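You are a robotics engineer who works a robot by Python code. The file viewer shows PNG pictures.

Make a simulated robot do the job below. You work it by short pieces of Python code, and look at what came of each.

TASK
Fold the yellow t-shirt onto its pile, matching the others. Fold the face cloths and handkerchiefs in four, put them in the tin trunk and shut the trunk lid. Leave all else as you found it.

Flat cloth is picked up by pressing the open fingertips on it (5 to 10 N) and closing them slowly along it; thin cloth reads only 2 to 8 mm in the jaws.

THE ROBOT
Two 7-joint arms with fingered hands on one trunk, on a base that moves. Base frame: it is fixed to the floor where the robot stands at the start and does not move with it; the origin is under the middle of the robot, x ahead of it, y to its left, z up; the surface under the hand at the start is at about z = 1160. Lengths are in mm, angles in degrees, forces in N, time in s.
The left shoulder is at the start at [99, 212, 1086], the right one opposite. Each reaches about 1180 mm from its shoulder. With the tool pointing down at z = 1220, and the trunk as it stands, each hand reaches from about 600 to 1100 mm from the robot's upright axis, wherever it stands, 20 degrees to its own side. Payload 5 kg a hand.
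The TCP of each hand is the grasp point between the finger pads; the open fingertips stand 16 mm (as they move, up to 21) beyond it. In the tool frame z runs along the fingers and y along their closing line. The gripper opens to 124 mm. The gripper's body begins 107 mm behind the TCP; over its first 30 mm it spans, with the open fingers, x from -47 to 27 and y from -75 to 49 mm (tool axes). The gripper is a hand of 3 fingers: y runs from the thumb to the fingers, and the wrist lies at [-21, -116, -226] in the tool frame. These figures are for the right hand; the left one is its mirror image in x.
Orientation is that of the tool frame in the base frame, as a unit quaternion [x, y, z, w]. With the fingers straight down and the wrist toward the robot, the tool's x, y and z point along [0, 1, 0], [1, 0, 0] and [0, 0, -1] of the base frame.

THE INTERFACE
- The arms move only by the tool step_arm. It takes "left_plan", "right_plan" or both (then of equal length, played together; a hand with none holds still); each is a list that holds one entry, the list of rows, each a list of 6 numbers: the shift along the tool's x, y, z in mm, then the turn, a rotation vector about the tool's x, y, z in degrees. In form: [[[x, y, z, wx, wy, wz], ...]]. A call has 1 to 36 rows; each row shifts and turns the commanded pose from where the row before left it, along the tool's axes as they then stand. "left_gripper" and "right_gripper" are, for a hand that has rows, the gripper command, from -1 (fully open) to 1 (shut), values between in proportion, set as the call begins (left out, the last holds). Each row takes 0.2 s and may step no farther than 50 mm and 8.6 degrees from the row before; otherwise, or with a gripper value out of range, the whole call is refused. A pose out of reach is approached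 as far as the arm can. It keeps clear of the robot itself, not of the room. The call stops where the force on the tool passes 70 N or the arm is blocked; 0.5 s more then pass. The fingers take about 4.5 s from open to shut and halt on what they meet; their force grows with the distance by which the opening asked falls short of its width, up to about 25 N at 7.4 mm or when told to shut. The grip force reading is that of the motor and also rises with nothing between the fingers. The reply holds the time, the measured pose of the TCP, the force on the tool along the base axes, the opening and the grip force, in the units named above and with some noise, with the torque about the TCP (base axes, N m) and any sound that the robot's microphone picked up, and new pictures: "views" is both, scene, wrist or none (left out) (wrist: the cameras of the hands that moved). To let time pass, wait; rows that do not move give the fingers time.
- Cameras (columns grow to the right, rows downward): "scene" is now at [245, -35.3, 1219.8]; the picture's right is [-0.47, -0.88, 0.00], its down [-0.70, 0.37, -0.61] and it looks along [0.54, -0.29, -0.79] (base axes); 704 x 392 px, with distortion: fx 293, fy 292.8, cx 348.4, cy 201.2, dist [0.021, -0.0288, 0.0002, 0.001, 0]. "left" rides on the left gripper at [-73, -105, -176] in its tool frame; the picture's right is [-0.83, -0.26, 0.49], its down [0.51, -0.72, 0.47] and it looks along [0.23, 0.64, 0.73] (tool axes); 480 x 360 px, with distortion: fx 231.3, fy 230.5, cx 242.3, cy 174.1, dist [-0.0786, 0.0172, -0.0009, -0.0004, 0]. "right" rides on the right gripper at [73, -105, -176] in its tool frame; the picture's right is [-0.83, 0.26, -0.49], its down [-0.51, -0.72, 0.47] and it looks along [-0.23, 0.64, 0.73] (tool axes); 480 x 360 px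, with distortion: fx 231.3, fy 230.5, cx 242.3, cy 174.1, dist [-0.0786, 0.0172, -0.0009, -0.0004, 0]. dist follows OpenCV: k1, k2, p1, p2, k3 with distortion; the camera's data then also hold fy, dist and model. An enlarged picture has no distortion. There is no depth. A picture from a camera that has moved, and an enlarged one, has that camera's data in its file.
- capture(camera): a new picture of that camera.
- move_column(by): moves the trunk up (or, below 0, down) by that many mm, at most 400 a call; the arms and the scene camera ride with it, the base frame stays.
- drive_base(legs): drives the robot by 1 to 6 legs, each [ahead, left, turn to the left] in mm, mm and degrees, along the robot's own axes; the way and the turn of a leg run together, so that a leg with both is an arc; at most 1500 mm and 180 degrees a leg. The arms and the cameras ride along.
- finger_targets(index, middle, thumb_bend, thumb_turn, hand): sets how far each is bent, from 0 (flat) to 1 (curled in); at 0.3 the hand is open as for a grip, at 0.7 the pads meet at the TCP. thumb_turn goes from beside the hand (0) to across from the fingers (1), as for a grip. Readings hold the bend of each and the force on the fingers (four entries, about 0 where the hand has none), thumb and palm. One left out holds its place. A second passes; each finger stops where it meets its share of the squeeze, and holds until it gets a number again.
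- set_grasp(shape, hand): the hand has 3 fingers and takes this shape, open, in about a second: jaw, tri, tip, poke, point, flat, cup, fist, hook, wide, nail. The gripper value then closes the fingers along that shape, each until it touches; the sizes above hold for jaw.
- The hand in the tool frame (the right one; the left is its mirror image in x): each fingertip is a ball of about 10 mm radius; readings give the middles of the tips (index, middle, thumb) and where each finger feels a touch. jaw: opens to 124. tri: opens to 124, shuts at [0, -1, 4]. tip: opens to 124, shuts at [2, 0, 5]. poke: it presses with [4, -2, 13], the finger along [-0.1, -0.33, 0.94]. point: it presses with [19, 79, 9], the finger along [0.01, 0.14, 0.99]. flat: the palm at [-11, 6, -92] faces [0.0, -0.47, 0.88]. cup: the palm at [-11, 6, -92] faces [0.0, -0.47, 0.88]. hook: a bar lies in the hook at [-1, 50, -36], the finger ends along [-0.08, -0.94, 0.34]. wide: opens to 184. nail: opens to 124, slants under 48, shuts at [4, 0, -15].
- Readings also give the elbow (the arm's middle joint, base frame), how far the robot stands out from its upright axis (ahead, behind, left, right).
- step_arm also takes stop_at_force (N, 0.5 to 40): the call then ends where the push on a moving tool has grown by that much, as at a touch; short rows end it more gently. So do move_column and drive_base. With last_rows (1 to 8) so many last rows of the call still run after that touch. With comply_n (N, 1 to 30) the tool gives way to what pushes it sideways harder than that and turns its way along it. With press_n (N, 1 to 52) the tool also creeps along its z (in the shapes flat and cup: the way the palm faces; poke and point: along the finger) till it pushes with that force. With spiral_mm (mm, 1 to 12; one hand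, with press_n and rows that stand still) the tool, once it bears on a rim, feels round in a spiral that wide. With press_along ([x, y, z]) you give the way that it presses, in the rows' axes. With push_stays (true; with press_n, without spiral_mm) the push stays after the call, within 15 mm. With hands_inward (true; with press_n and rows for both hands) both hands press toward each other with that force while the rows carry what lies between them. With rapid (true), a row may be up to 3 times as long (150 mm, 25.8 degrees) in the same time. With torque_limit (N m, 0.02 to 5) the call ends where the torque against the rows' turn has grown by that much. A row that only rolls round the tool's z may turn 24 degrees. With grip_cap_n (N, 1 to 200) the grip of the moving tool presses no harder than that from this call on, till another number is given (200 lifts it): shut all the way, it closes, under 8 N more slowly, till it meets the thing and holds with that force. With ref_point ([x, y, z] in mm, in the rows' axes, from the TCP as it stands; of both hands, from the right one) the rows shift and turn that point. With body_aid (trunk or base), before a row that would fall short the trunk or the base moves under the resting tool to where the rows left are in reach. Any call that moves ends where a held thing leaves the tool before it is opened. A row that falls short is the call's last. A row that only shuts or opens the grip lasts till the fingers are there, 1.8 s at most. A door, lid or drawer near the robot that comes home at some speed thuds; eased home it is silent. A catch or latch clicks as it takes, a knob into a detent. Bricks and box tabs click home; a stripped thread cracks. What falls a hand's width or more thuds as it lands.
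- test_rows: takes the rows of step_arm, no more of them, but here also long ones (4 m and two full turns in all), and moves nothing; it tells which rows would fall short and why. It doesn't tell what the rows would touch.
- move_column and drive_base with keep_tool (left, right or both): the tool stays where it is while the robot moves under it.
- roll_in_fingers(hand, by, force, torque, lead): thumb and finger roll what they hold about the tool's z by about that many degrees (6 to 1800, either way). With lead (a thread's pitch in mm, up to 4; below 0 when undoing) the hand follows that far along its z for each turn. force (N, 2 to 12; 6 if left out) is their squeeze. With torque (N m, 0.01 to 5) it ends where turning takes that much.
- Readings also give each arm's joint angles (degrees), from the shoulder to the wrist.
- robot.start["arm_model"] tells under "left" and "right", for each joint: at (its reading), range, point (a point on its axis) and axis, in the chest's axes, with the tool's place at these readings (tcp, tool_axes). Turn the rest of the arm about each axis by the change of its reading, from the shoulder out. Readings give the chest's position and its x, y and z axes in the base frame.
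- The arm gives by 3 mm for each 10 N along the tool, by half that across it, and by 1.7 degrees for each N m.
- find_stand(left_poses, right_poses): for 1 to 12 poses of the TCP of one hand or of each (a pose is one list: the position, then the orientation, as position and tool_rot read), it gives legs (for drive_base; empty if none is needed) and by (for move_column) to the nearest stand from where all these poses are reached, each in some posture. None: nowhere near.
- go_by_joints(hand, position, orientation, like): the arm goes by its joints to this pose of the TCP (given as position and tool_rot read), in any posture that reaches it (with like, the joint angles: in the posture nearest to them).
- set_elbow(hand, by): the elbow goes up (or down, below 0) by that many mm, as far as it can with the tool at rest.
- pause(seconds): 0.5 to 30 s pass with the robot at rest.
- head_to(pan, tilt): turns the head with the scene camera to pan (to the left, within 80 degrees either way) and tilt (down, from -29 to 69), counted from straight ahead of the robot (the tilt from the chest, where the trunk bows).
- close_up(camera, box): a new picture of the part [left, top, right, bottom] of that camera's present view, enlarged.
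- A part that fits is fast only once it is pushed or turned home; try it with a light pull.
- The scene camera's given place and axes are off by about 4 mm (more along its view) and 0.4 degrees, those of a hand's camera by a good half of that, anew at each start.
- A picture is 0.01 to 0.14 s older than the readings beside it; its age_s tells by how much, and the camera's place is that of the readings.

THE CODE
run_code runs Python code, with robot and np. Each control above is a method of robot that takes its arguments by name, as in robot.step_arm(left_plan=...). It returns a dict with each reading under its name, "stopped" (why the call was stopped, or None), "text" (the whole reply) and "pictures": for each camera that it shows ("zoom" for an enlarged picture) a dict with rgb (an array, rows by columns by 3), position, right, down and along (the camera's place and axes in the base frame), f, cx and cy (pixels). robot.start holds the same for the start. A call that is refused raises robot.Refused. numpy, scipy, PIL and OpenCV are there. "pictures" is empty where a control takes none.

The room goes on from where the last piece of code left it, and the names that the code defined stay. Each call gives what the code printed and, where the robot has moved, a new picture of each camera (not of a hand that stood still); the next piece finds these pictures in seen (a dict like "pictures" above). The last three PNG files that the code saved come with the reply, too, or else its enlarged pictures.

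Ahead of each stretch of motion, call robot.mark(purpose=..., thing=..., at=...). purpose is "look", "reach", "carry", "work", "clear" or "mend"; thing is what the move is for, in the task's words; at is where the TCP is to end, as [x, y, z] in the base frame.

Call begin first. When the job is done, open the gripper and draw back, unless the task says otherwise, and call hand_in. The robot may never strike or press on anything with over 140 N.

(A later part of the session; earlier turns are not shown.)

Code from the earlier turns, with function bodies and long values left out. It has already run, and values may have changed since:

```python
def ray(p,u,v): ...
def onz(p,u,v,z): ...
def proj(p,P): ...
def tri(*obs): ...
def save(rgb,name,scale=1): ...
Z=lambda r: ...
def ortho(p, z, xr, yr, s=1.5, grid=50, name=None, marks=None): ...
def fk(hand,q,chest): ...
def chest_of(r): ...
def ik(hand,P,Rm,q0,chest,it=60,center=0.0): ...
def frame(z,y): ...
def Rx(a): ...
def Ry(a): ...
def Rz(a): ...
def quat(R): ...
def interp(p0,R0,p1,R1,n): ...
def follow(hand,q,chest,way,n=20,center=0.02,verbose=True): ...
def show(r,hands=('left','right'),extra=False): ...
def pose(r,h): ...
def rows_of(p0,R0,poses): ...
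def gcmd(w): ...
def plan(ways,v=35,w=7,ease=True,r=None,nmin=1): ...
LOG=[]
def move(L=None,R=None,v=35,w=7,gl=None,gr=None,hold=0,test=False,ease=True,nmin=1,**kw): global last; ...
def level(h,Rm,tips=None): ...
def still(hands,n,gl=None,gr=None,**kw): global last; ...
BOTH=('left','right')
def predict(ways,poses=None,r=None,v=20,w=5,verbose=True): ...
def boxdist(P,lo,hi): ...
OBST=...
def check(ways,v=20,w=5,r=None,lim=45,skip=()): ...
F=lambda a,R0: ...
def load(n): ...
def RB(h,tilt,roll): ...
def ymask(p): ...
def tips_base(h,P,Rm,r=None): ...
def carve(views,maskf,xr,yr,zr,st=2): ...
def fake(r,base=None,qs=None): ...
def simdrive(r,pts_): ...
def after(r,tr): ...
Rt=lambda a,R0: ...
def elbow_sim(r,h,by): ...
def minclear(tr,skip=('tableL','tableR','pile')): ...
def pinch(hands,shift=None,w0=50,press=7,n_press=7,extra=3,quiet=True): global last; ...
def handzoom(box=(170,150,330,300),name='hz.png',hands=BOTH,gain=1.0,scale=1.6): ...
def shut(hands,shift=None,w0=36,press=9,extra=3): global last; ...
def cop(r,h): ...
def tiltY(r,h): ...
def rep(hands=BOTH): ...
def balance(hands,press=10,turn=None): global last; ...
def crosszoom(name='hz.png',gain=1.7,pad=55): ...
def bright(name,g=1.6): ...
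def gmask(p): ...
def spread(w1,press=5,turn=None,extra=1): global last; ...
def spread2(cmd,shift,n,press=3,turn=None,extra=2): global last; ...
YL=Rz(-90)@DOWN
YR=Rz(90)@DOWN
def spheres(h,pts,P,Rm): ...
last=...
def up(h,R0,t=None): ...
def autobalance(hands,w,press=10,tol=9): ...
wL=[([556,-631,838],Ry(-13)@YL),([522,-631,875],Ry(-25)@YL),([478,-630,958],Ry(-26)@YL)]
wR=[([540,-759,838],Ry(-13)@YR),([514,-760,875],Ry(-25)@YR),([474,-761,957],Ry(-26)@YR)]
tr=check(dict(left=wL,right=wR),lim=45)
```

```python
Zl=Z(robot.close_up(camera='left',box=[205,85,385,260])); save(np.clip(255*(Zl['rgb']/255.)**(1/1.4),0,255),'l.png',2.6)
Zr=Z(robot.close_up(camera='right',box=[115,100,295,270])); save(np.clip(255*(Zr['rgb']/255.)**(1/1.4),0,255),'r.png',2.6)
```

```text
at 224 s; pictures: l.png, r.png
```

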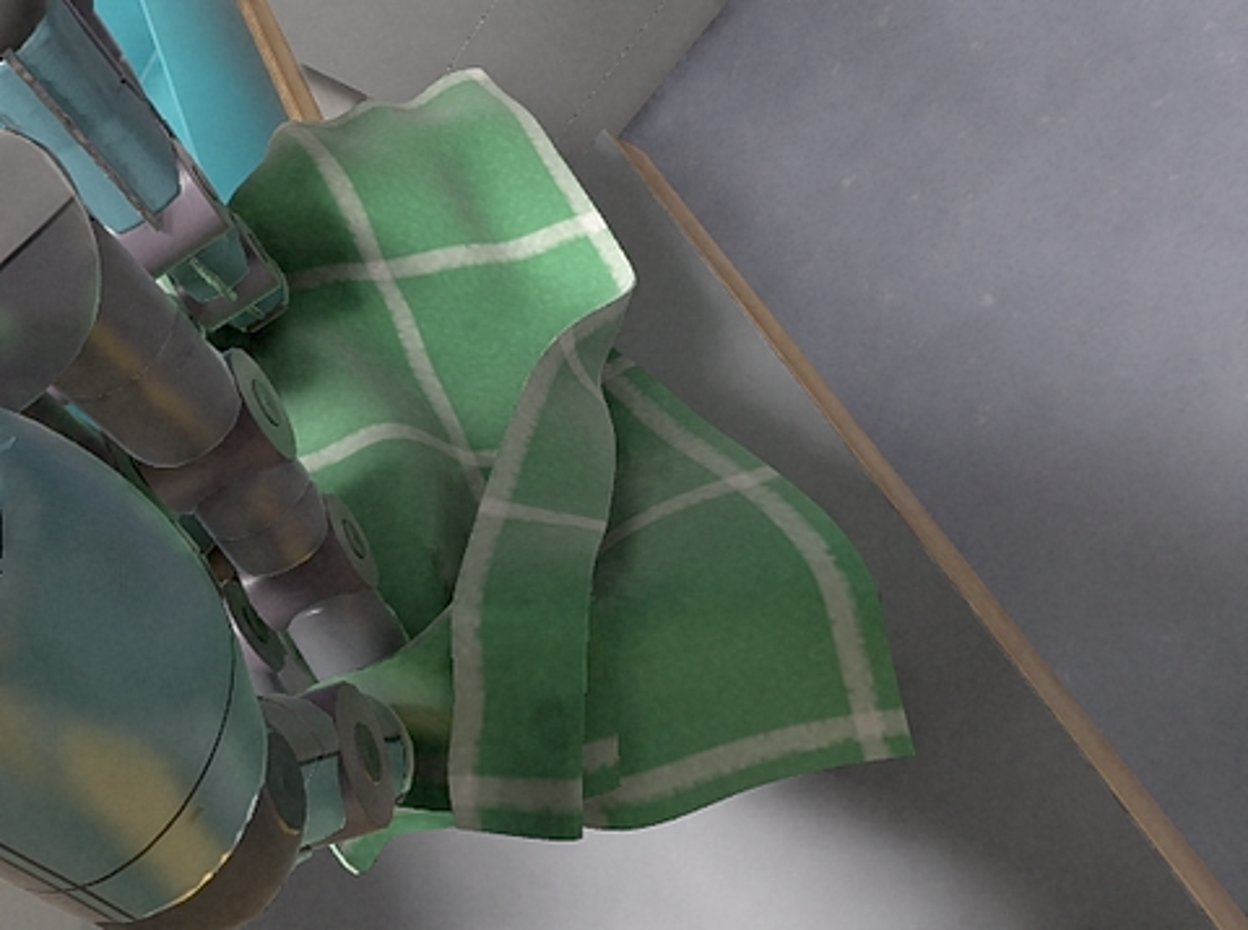

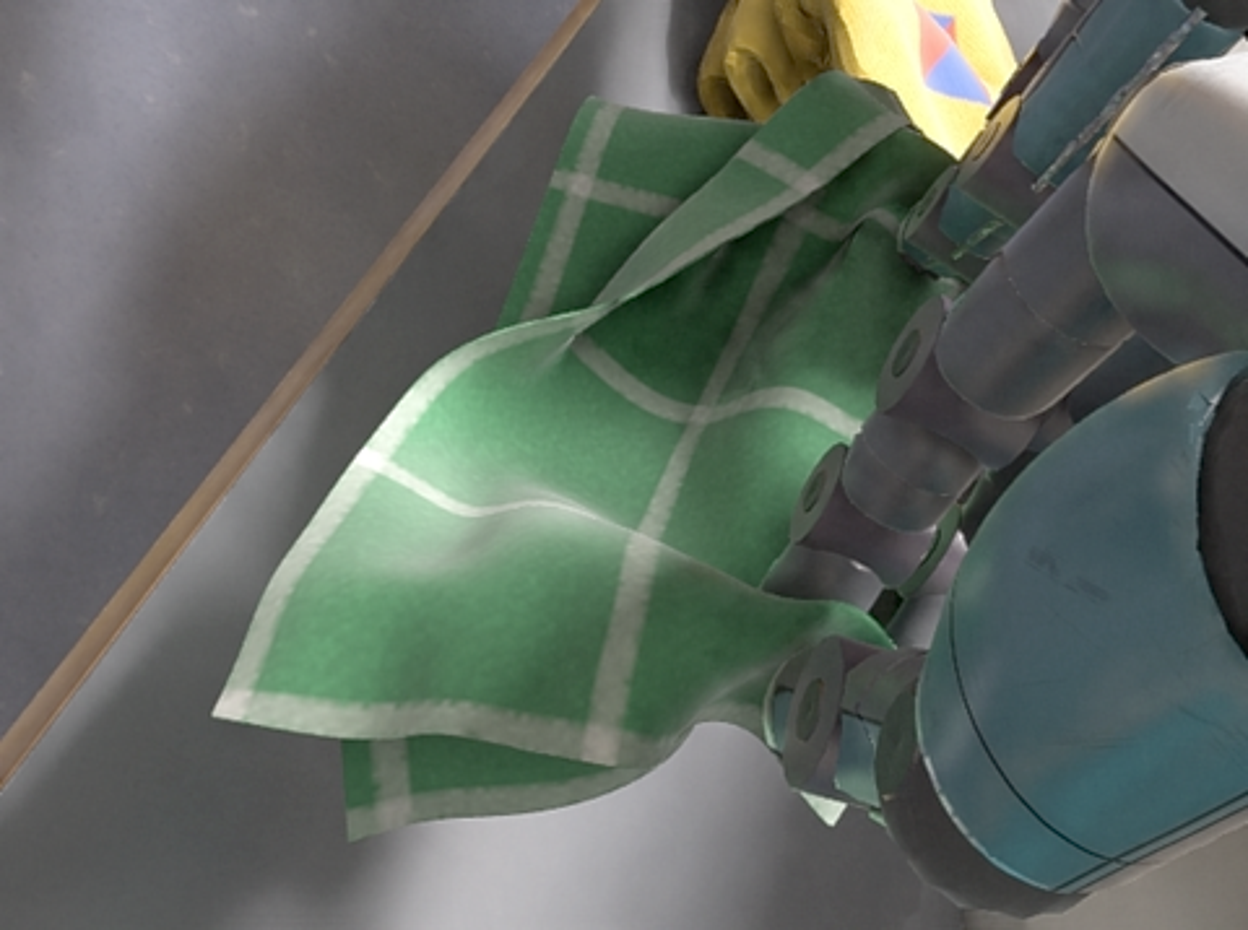

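```python
wL=[([495,-629,965],Ry(-70)@YL)]; wR=[([491,-761,963],Ry(-70)@YR)]
tr=check(dict(left=wL,right=wR),lim=45)
move(L=wL,R=wR,w=8,test=True)
move(L=wL,R=wR,w=8.3,ease=False); show(last)
G=Z(robot.close_up(camera='scene',box=[280,225,430,345])); save(G['rgb'],'s.png',1.6)
```

```text
left 10 rows; end q [ 20.  47. -54. 138. -15. -38. -28.] elb [ 100. -116. 1016.] err 0.0 minmargin J4 4 | near: {}
right 10 rows; end q [ 30.  64. -66. 139. -32. -34.   0.] elb [  128. -1283.  1139.] err 0.0 minmargin J4 3 | near: {}
  arm-arm (27, 'hand', 'hand', 0)
7 rows; every row is in reach
left fingertips at the last pose, as now bent (base frame): [[496.0, -640.0, 957.0], [504.0, -632.0, 979.0], [496.0, -621.0, 964.0]]
right fingertips at the last pose, as now bent (base frame): [[493.0, -749.0, 954.0], [499.0, -752.0, 977.0], [492.0, -767.0, 963.0]]
t 226.0 stopped: None
  left pos [495.3, -629.9, 965.4] F [-0.7, -0.3, 1.1] w 2.6 gf 24.7 ff [0.0, 0.0, 0.0, 0.0, 0.0, 0.0]
     q [19.7, 46.4, -53.7, 137.7, -14.7, -37.9, -28.5] elb [98.9, -117.0, 1016.0] tips [[-10.2, 10.9, 3.6], [15.1, 2.6, 3.0], [-1.3, -8.1, 1.4]]
  right pos [491.3, -761.4, 963.2] F [-0.3, 0.5, -0.4] w 4.7 gf 25.1 ff [0.0, 0.0, 0.1, 0.0, 0.0, 0.0]
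     q [28.6, 64.0, -64.6, 139.1, -31.5, -33.5, -0.5] elb [124.9, -1282.0, 1136.0] tips [[8.2, 12.4, 4.8], [-15.0, 9.2, 2.8], [0.7, -5.8, 0.5]]
   left joints allow a turn about the tool's z of : [180.0, -60.0]
   right joints allow a turn about the tool's z of : [160.0, -170.0]
   stops so far : 2
at 226 s; pictures: scene, right, left, s.png
```

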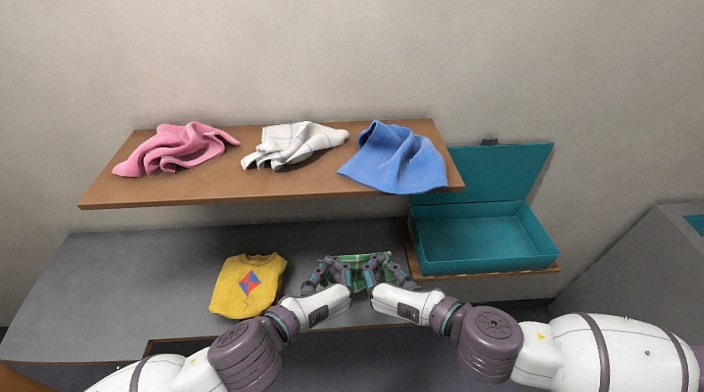

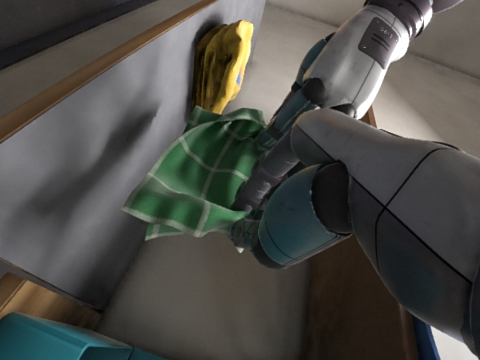

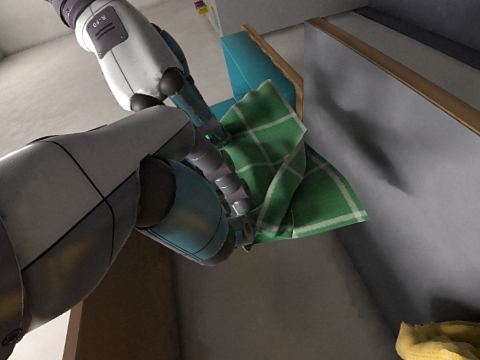

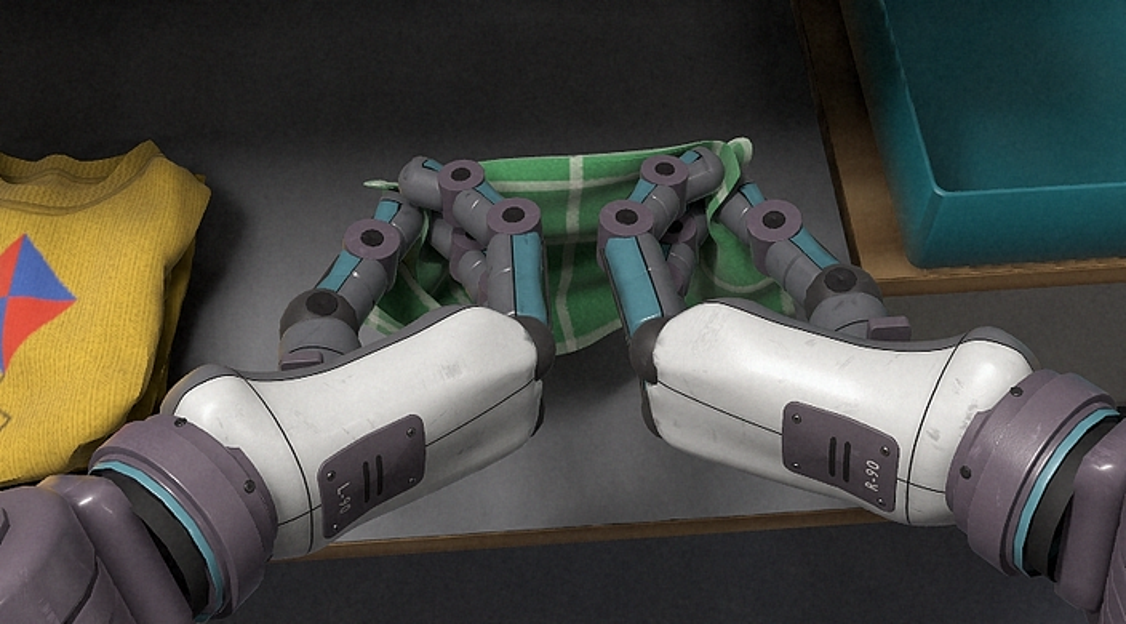

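```python
Zl=Z(robot.close_up(camera='left',box=[215,130,375,260])); save(np.clip(255*(Zl['rgb']/255.)**(1/1.5),0,255),'l.png',2.8)
Zr=Z(robot.close_up(camera='right',box=[165,85,295,190])); save(np.clip(255*(Zr['rgb']/255.)**(1/1.5),0,255),'r.png',2.6)
```

```text
at 226 s; pictures: l.png, r.png
```

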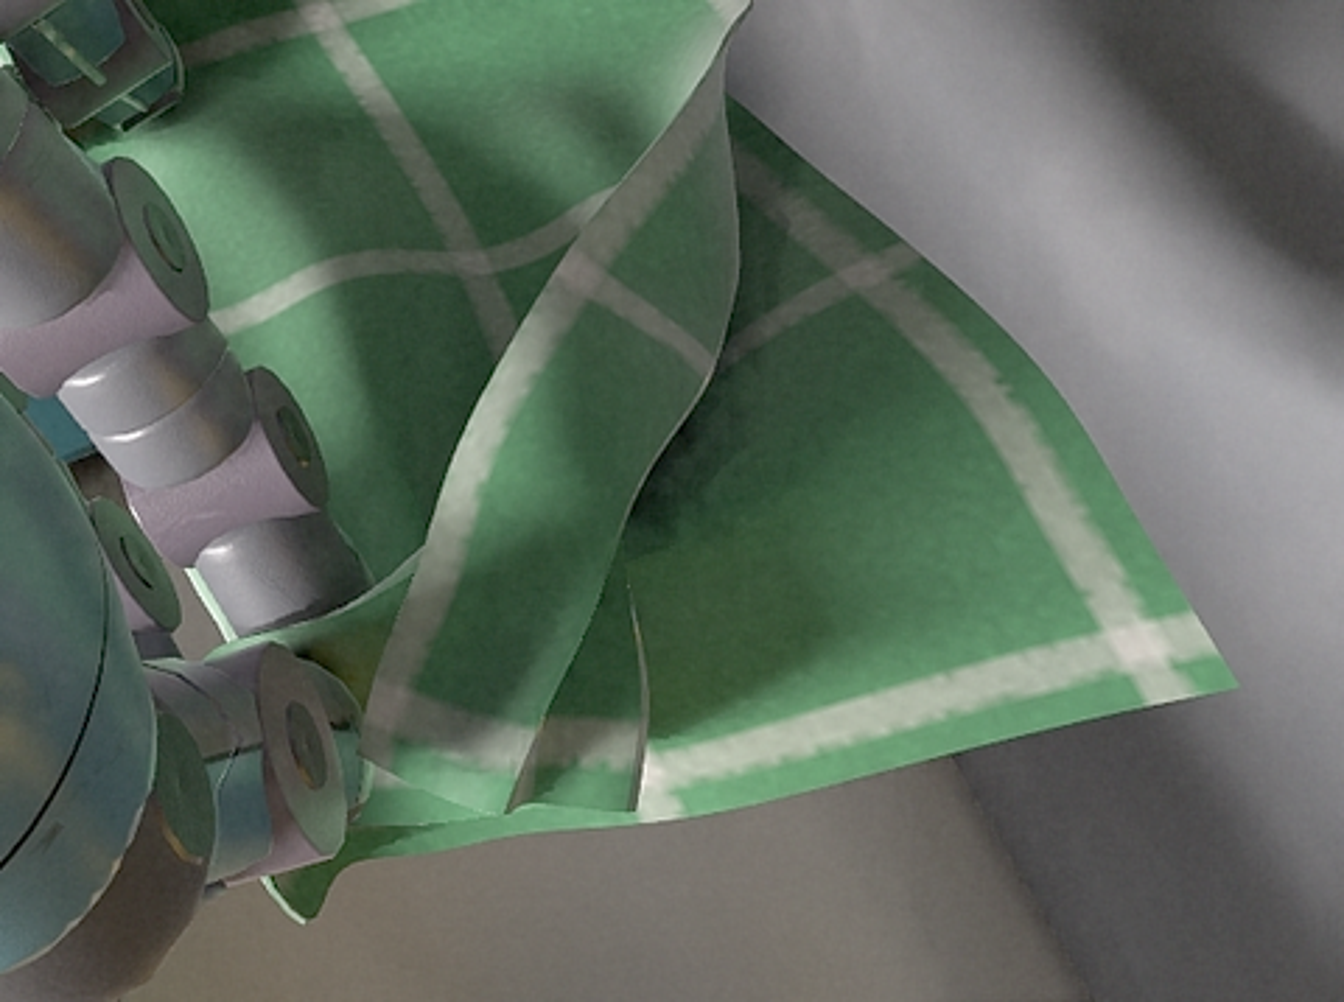

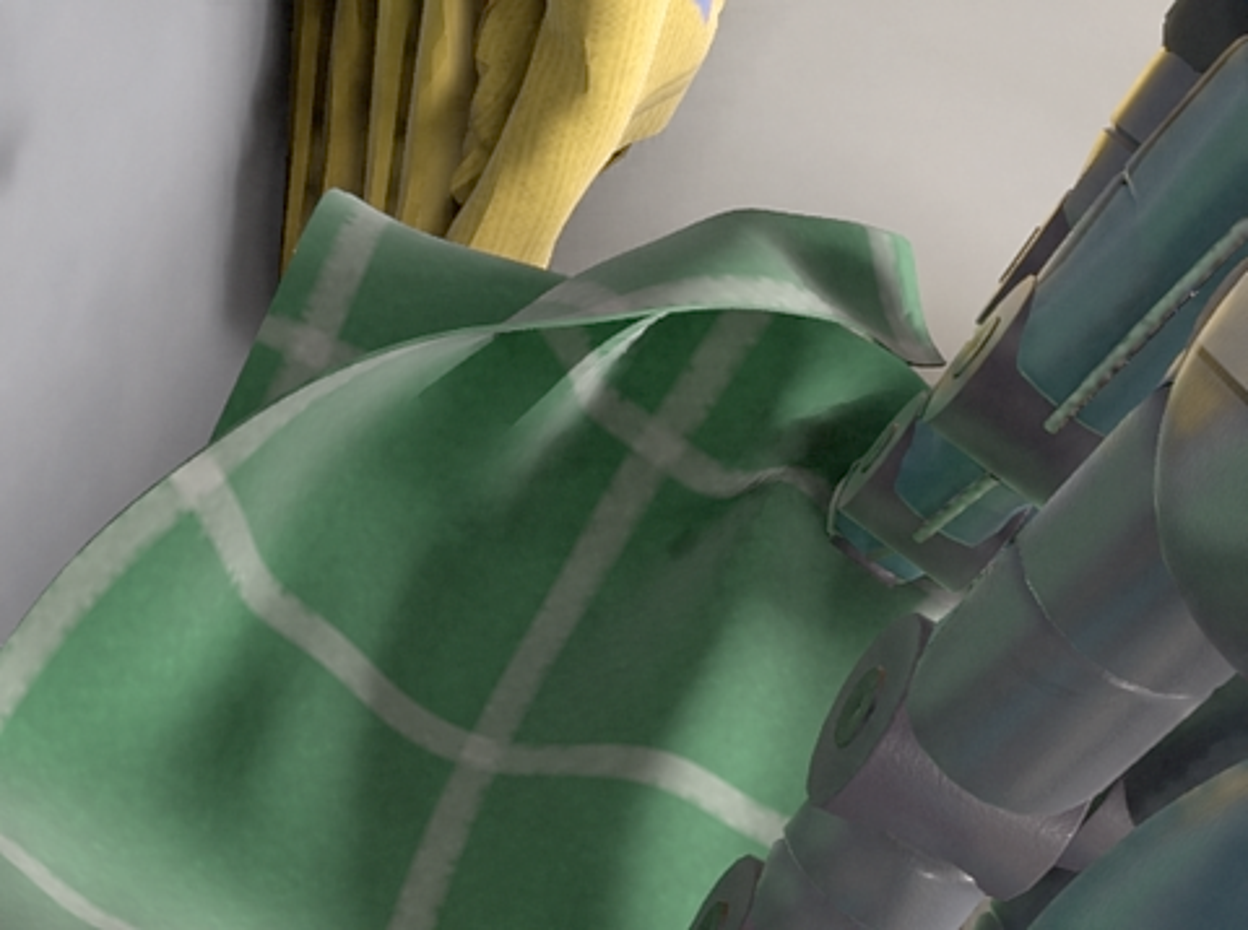

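```python
import inspect
ps={c:robot.capture(camera=c)['pictures'][c] for c in ['scene','left','right']}
save(ps['scene']['rgb'],'s.png',2); save(ps['left']['rgb'],'l.png',2); save(ps['right']['rgb'],'r.png',2)
print(last['text'][:1500])
```

```text
time: 226.0
left_position: [495.3, -629.9, 965.4]
left_tool_rot: [0.819, 0.0, 0.574, 0.0]
left_wrist_force: [-0.7, -0.3, 1.1]
left_moment: [0.1, 0.1, 0.05]
left_grip_width: 2.6
left_finger_force: 24.7
left_shape: jaw
left_bend: [0.7, 0.72, 0.69, 1.0]
left_finger forces: [0.0, 0.0, 0.0, 0.0, 0.0, 0.0]
left_fingertips: [[-10.2, 10.9, 3.6], [15.1, 2.6, 3.0], [-1.3, -8.1, 1.4]]
left_joint angles: [19.7, 46.4, -53.7, 137.7, -14.7, -37.9, -28.5]
left_elbow: [98.9, -117.0, 1016.0]
right_position: [491.3, -761.4, 963.2]
right_tool_rot: [0.0, 0.818, -0.001, 0.575]
right_wrist_force: [-0.3, 0.5, -0.4]
right_moment: [0.0, -0.03, -0.04]
right_grip_width: 4.7
right_finger_force: 25.1
right_shape: jaw
right_bend: [0.69, 0.7, 0.69, 1.0]
right_finger forces: [0.0, 0.0, 0.1, 0.0, 0.0, 0.0]
right_fingertips: [[8.2, 12.4, 4.8], [-15.0, 9.2, 2.8], [0.7, -5.8, 0.5]]
right_joint angles: [28.6, 64.0, -64.6, 139.1, -31.5, -33.5, -0.5]
right_elbow: [124.9, -1282.0, 1136.0]
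left joints allow a turn about the tool's z of: [180.0, -60.0]
right joints allow a turn about the tool's z of: [160.0, -170.0]
trunk travel left (down, up): [-542.0, 21.0]
robot x, y, heading: [11.3, -655.6, 0.4]
stands out: [500.0, 260.0, 630.0, 710.0]
chest position: [15.3, -655.7, 1364.2]
chest axes: [[0.9792, 0.0091, -0.2029], [-0.0093, 1.0, -0.0001], [0.2029, 0.002, 0.9792]]
head pan, tilt: [-4.0, 45.9]
stops so far: 2
at 226 s; pictures: s.png, l.png, r.png
```

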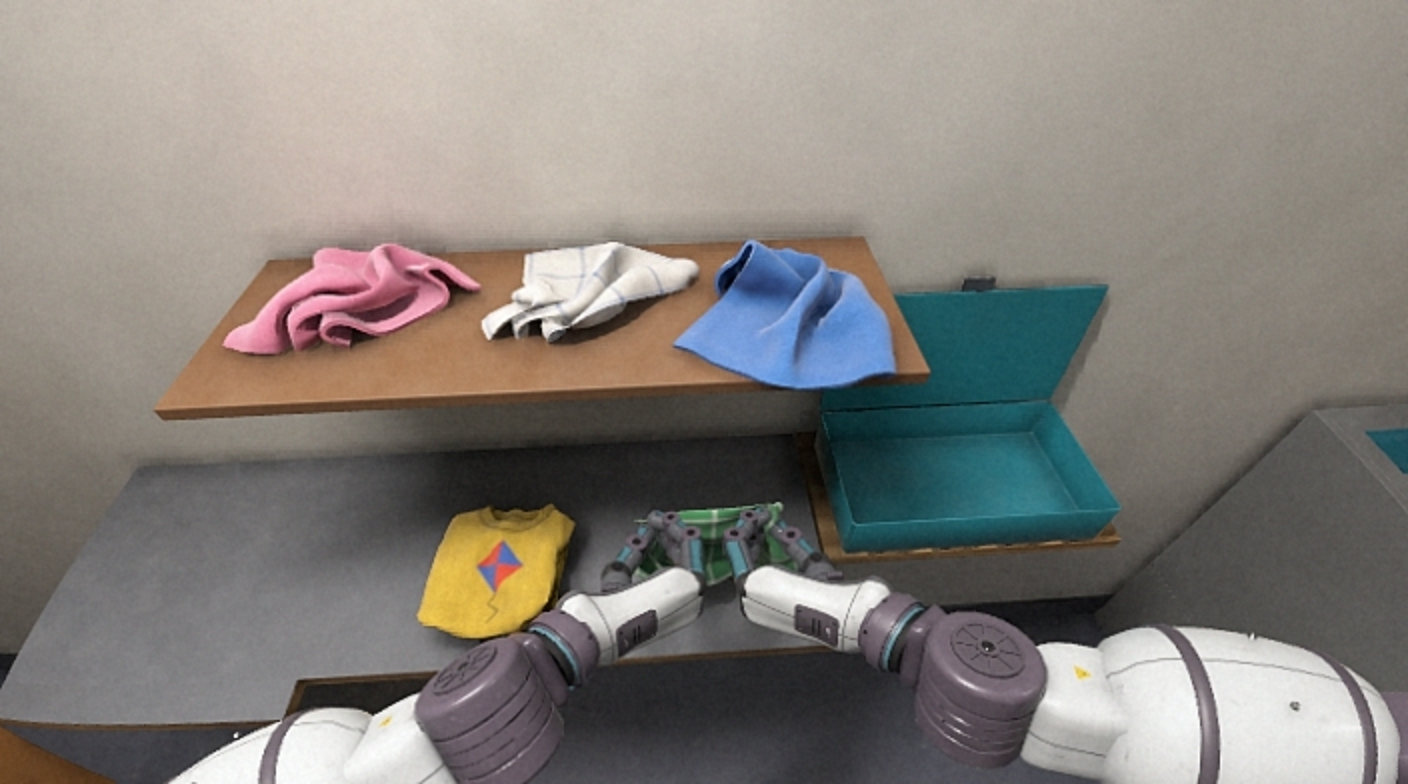

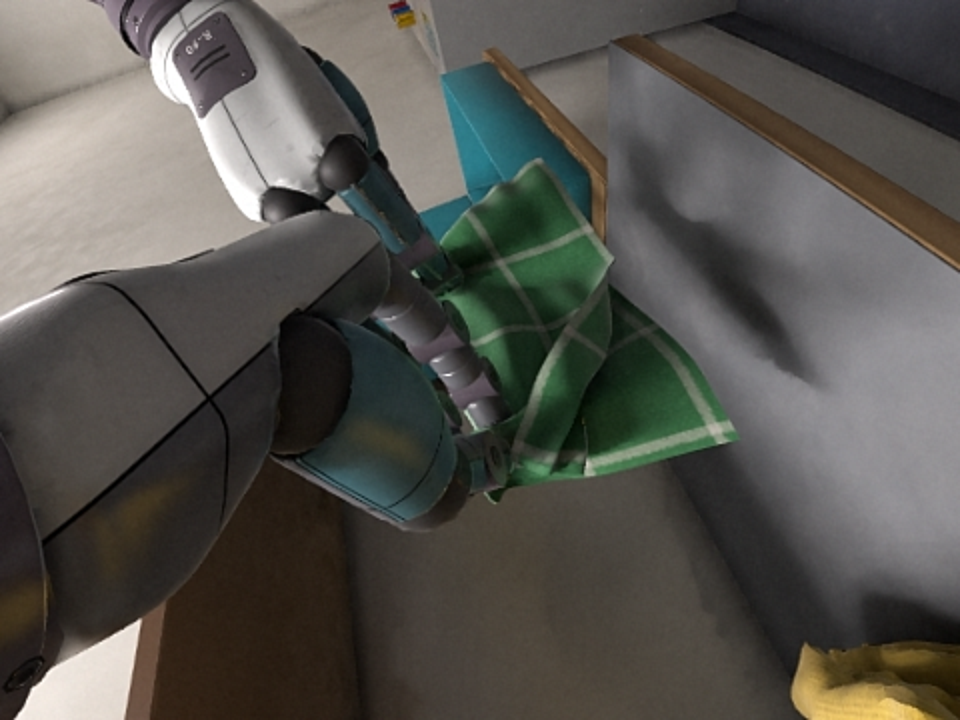

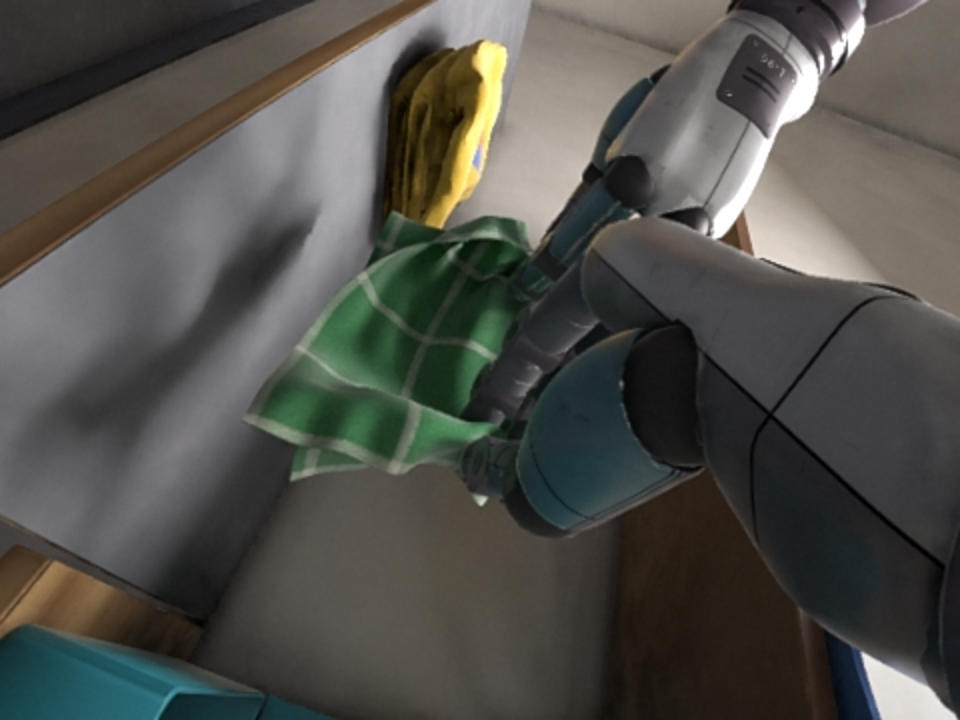

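```python
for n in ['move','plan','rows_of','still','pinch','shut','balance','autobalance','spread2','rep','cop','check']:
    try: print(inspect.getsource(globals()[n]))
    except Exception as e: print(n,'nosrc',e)
a=Z(robot.close_up(camera='left',box=[200,130,380,265]))
b=Z(robot.close_up(camera='right',box=[150,80,310,200]))
save(bright(a['rgb']),'a.png',1.5); save(bright(b['rgb']),'b.png',1.5)
```

```text
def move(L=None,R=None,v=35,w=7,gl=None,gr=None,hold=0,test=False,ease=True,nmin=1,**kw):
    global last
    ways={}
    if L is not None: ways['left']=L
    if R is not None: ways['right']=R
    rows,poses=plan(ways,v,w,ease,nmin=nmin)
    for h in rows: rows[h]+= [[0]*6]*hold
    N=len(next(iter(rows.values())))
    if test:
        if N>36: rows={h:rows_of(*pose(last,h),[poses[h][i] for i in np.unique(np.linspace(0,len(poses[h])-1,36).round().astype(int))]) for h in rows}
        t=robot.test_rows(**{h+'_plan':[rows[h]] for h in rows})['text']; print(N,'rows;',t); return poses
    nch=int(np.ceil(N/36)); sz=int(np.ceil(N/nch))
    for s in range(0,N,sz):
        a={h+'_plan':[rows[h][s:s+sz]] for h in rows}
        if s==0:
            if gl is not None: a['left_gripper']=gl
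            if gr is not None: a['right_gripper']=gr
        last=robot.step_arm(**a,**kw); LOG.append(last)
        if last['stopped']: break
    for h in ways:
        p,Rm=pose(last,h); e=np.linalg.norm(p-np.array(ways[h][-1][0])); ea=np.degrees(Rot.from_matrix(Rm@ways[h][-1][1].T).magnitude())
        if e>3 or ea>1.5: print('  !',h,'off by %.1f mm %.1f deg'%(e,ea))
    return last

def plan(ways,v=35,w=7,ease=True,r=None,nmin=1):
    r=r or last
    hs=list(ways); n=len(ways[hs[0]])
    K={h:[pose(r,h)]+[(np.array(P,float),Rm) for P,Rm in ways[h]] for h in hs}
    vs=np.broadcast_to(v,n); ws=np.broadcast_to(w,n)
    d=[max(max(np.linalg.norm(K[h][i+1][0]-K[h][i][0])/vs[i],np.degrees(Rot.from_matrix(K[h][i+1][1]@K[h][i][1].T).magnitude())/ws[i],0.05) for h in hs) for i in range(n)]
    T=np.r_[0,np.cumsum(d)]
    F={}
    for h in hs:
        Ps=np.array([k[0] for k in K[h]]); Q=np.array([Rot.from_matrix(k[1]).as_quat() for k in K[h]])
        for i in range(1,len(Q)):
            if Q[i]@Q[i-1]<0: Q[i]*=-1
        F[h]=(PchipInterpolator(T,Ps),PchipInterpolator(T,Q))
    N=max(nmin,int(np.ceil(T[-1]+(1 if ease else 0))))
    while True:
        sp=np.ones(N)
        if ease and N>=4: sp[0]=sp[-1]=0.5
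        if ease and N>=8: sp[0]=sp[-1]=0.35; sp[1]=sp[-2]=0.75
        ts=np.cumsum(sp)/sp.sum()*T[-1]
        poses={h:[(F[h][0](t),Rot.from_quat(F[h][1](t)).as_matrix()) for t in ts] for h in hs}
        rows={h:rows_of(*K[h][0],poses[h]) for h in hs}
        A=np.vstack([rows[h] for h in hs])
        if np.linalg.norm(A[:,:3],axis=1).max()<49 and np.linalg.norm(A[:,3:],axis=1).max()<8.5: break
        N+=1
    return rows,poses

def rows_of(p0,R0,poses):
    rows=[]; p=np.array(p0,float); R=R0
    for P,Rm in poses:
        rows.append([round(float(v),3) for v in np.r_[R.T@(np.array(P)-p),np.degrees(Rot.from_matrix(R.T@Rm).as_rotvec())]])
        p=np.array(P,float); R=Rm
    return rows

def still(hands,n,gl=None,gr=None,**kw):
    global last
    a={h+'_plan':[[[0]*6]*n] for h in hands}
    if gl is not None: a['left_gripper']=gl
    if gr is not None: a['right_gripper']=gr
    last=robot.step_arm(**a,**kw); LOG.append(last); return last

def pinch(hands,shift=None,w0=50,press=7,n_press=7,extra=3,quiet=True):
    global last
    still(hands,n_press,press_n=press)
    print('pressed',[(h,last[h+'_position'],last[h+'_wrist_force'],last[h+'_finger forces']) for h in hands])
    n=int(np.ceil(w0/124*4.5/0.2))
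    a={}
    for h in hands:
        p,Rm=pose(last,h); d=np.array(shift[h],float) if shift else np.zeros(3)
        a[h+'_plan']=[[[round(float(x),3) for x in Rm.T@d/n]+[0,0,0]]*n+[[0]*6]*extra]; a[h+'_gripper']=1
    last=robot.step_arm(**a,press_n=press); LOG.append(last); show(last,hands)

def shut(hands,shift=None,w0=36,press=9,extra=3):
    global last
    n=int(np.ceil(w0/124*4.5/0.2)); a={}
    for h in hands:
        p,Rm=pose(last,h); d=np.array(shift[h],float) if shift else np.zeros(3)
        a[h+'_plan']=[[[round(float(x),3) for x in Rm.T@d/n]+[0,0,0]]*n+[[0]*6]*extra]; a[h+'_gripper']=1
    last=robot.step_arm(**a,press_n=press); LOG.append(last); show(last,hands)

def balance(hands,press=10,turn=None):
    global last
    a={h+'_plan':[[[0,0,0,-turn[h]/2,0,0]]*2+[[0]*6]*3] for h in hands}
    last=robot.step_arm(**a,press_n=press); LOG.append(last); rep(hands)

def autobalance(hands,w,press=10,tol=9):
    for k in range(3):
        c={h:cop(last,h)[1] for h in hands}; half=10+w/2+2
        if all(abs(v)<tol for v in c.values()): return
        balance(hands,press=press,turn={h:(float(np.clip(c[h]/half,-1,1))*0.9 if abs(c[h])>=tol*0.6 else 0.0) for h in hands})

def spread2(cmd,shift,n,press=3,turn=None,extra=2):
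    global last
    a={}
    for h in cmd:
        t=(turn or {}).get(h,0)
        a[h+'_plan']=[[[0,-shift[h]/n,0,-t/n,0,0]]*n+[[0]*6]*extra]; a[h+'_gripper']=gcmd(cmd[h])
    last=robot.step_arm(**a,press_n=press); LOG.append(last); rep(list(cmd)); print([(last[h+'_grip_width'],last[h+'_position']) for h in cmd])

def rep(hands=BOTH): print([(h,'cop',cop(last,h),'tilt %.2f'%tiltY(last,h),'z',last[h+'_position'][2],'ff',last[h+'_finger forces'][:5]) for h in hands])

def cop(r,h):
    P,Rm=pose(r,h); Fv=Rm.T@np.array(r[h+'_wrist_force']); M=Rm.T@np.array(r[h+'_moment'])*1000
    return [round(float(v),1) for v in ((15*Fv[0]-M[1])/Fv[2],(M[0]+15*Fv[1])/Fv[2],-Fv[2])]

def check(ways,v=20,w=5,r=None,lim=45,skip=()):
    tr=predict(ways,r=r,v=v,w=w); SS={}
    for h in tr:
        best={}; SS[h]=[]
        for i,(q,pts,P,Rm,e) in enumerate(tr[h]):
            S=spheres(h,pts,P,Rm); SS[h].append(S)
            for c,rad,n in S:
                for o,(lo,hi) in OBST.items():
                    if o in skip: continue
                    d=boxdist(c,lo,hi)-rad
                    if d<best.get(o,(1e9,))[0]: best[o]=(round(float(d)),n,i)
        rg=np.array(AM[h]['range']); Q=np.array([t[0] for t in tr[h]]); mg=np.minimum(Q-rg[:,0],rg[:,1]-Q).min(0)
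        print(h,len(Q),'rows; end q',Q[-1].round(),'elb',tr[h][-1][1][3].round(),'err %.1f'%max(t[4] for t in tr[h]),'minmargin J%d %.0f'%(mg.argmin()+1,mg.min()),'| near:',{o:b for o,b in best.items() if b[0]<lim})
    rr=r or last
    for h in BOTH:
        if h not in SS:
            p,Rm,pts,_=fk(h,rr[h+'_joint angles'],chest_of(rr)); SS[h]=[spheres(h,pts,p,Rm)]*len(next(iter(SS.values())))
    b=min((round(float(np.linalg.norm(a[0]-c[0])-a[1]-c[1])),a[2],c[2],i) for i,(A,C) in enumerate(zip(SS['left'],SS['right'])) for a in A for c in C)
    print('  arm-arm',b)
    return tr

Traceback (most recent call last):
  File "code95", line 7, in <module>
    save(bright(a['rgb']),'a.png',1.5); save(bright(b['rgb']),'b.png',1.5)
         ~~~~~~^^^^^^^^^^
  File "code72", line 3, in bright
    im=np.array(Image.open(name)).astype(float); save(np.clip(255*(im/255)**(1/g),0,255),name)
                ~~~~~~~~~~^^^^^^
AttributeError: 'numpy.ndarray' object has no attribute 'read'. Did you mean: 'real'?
at 226 s; pictures: 276_zoom.png, 277_zoom.png
```

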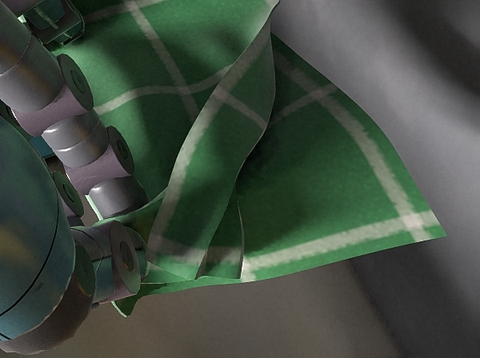

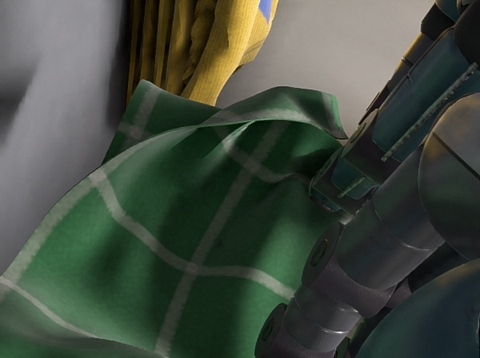

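```python
def gam(rgb,g=1.6): return np.clip(255*(np.array(rgb,float)/255)**(1/g),0,255)
a=Z(robot.close_up(camera='left',box=[235,185,315,255]))
b=Z(robot.close_up(camera='right',box=[190,95,280,160]))
save(gam(a['rgb']),'a.png',2); save(gam(b['rgb']),'b.png',2)
print(OBST)
```

```text
{'box': ([-200, 220, 510], [388, 800, 862]), 'shelf': ([527, -906, 1137], [770, -200, 1162]), 'bracket': ([680, -255, 1060], [770, -215, 1140]), 'wall': ([766, -3000, 0], [900, 3000, 3000]), 'tableL': ([377, -196, 780], [770, 192, 800]), 'tableR': ([420, -852, 780], [770, -196, 800]), 'pile': ([445, -515, 800], [628, -340, 882]), 'trunk': ([548, -1246, 800], [747, -891, 878]), 'lid': ([742, -1246, 878], [770, -891, 1105]), 'cabinet': ([150, -2300, 0], [770, -1420, 900]), 'chair': ([-600, -1330, 0], [-80, -1180, 920]), 'seat': ([-620, -1300, 0], [-90, -850, 500]), 'bracketR': ([680, -882, 1060], [770, -845, 1140])}
at 226 s; pictures: a.png, b.png
```

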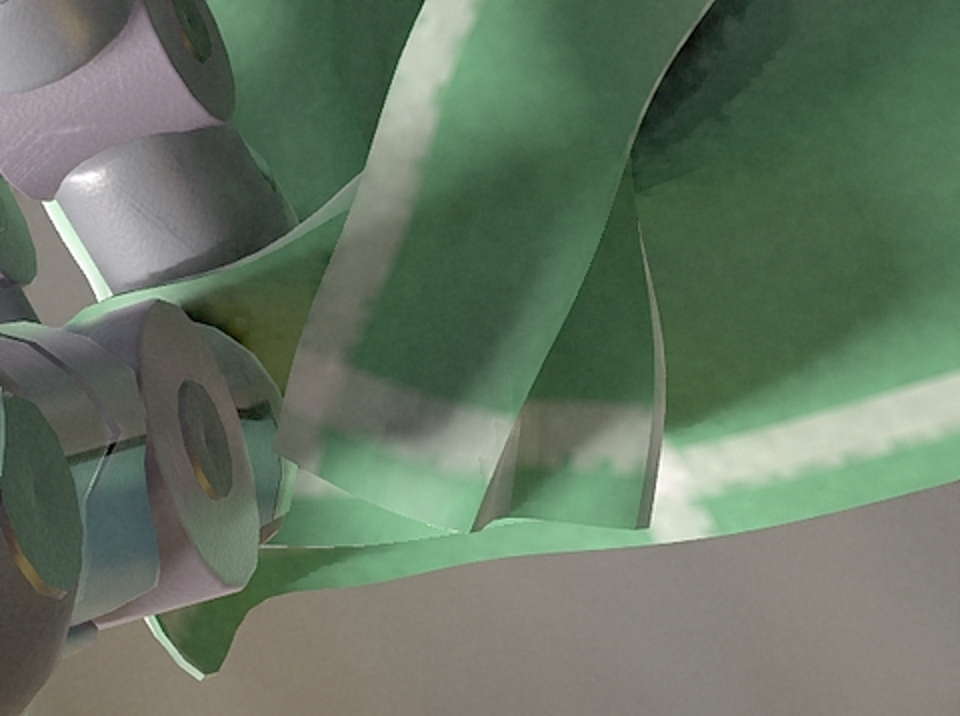

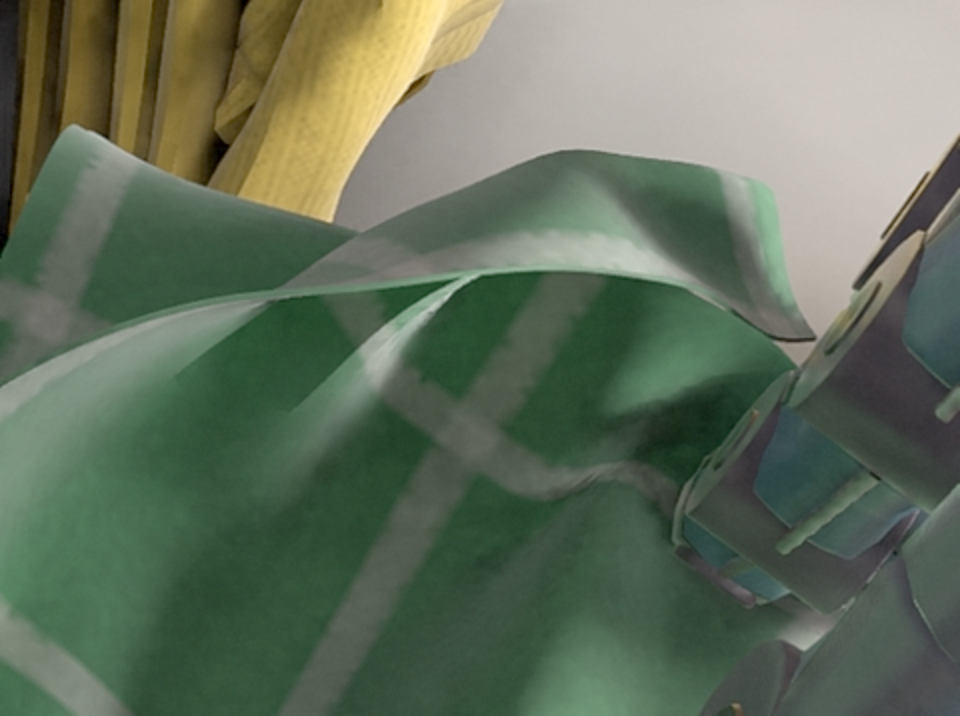

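```python
PL,RL=pose(last,'left'); PR,RR=pose(last,'right')
offs=[(15,0,40),(35,0,95),(-25,0,-25),(35,0,95),(-25,0,-25),(35,0,95),(20,0,45),(10,0,10)]
tr=check(dict(left=[(PL+o,RL) for o in np.array(offs)],right=[(PR+o,RR) for o in np.array(offs)]))
print(minclear(tr))
```

```text
left 38 rows; end q [ 22.  47. -54. 138. -13. -39. -29.] elb [ 114. -116. 1020.] err 0.0 minmargin J4 1 | near: {}
right 38 rows; end q [ 36.  65. -70. 139. -31. -35.   2.] elb [  147. -1286.  1153.] err 16.6 minmargin J4 1 | near: {}
  arm-arm (27, 'hand', 'hand', 0)
57.642425983643705
at 226 s; pictures: none, as the robot has not moved
```

```python
offs=np.array([(20,0,35),(50,0,85),(0,0,-25),(50,0,85),(0,0,-25),(50,0,85),(30,0,40),(20,0,5)],float)
tr=check(dict(left=[(PL+o,RL) for o in offs],right=[(PR+o,RR) for o in offs]))
mc=minclear(tr); print(mc)
if mc>30 and max(t[4] for h in tr for t in tr[h])<3:
    robot.mark(purpose='mend',thing='green handkerchief',at=[515,-695,970])
    rl=rows_of(PL,RL,[(PL+o,RL) for o in offs])+[[0]*6]*2; rr=rows_of(PR,RR,[(PR+o,RR) for o in offs])+[[0]*6]*2
    last=robot.step_arm(left_plan=[rl],right_plan=[rr],rapid=True); LOG.append(last); show(last,BOTH)
```

```text
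left 35 rows; end q [ 23.  46. -54. 136. -12. -38. -29.] elb [ 119. -117. 1019.] err 0.0 minmargin J4 4 | near: {}
right 35 rows; end q [ 31.  63. -65. 138. -28. -33.  -2.] elb [  137. -1280.  1137.] err 0.0 minmargin J4 2 | near: {}
  arm-arm (27, 'hand', 'hand', 0)
50.694233814857284
t 229.6 stopped: None
  left pos [514.6, -629.7, 970.5] F [-0.5, 0.4, 1.6] w 2.6 gf 25.4 ff [0.0, 0.0, 0.0, 0.1, 0.0, 0.1]
     q [10.4, 37.5, -39.3, 136.6, 1.8, -36.8, -51.2] elb [49.2, -170.0, 966.0] tips [[-10.2, 10.9, 3.6], [15.1, 2.6, 3.0], [-1.3, -8.1, 1.4]]
  right pos [511.5, -761.2, 968.6] F [-0.1, 0.6, -0.3] w 4.7 gf 25.0 ff [0.0, 0.0, 0.1, 0.1, 0.0, 0.0]
     q [10.1, 54.6, -39.2, 137.9, -7.3, -28.3, -30.4] elb [59.0, -1243.9, 1063.9] tips [[6.8, 12.3, 4.3], [-15.9, 9.7, 3.8], [0.7, -5.8, 0.5]]
   left_mean force : [-0.57, 0.19, 0.95]
   right_mean force : [-0.24, 0.18, -0.54]
   left joints allow a turn about the tool's z of : [180.0, -60.0]
   right joints allow a turn about the tool's z of : [70.0, -170.0]
   stops so far : 2
at 230 s; pictures: scene, right, left
```

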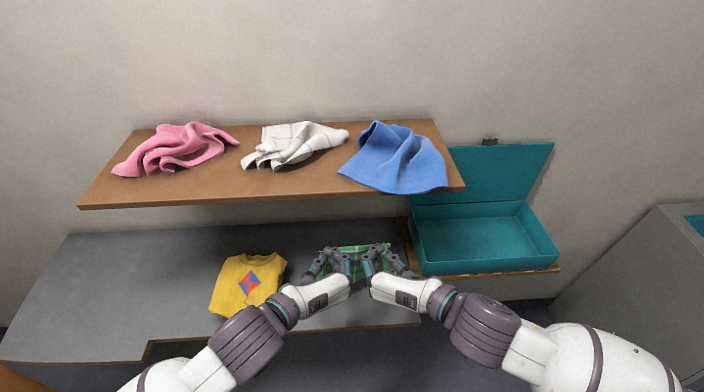

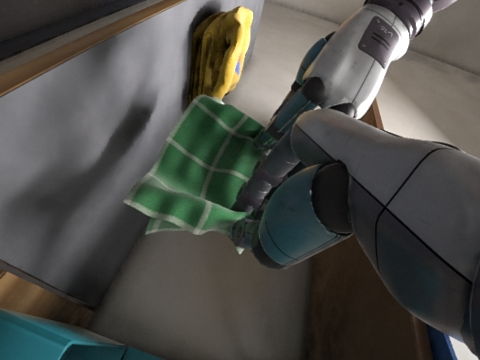

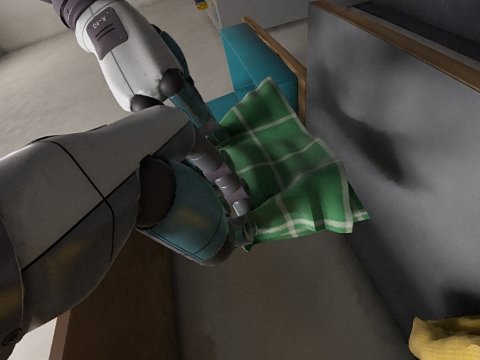

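```python
pl=robot.capture(camera='left')['pictures']['left']; pr=robot.capture(camera='right')['pictures']['right']
a=Z(robot.close_up(camera='left',box=[190,60,400,265]))
b=Z(robot.close_up(camera='right',box=[100,70,300,265]))
save(gam(a['rgb'],1.3),'a.png',2); save(gam(b['rgb'],1.3),'b.png',2)
print(tri((pl,352,233),(pr,199,96)), tri((pl,268,77),(pr,124,202)))
print(a['rgb'].shape,b['rgb'].shape)
```

```text
(array([ 520.3, -591.5,  868.5]), [13.1, 13.1]) (array([ 479. , -796.8,  880. ]), [0.7, 0.7])
(358, 480, 3) (358, 480, 3)
at 230 s; pictures: a.png, b.png
```

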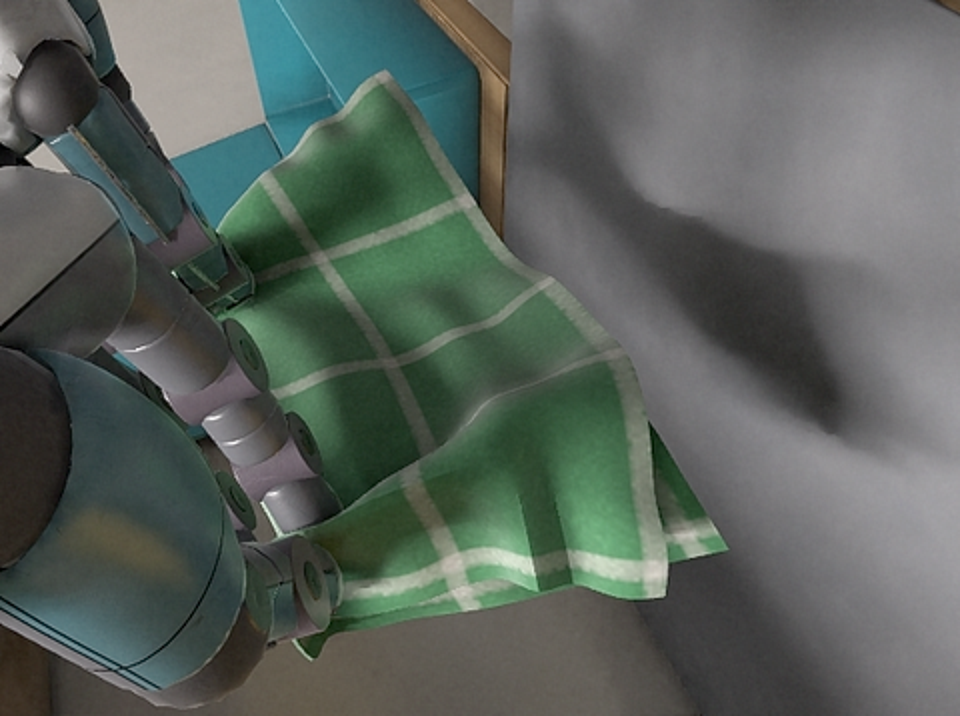

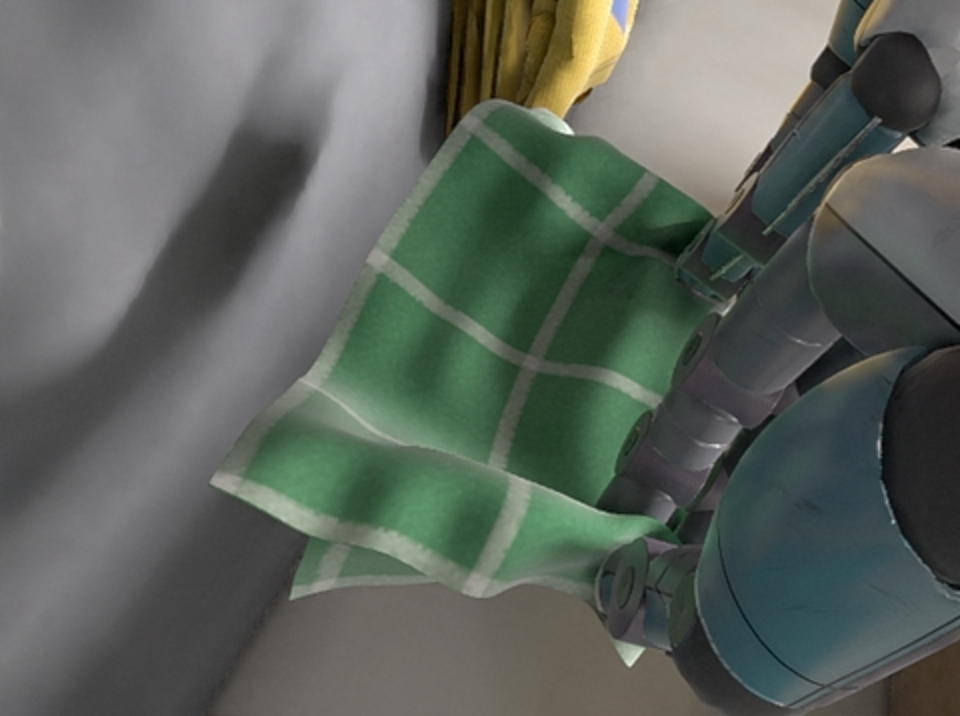

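```python
yl,yr=-630,-761
def WP(x,z,t,dl=2.0): return ([x+dl,yl,z+0.9],F(t,YL)),([x-dl,yr,z-0.9],F(t,YR))
path=[(590,955,68),(650,938,62),(640,915,55),(590,882,42),(530,850,26),(490,828,10),(478,819,0)]
W=[WP(*p) for p in path]
ways=dict(left=[w[0] for w in W],right=[w[1] for w in W])
tr=check(ways); print(minclear(tr))
_=move(ways['left'],ways['right'],v=28,w=5,test=True)
```

```text
left 22 rows; end q [ 36.  37. -49. 113.  65. -69. -40.] elb [ 216. -178. 1005.] err 0.0 minmargin J4 8 | near: {'shelf': (40, 'wrist', 9)}
right 22 rows; end q [ 51.  54. -70. 115.  79. -51. -41.] elb [  247. -1232.  1129.] err 0.0 minmargin J4 7 | near: {'shelf': (44, 'wrist', 21)}
  arm-arm (27, 'hand', 'hand', 0)
39.66837286010326
19 rows; every row is in reach
left fingertips at the last pose, as now bent (base frame): [[471.0, -641.0, 816.0], [496.0, -632.0, 817.0], [479.0, -622.0, 819.0]]
right fingertips at the last pose, as now bent (base frame): [[469.0, -749.0, 813.0], [492.0, -752.0, 815.0], [476.0, -767.0, 817.0]]
at 230 s; pictures: scene
```

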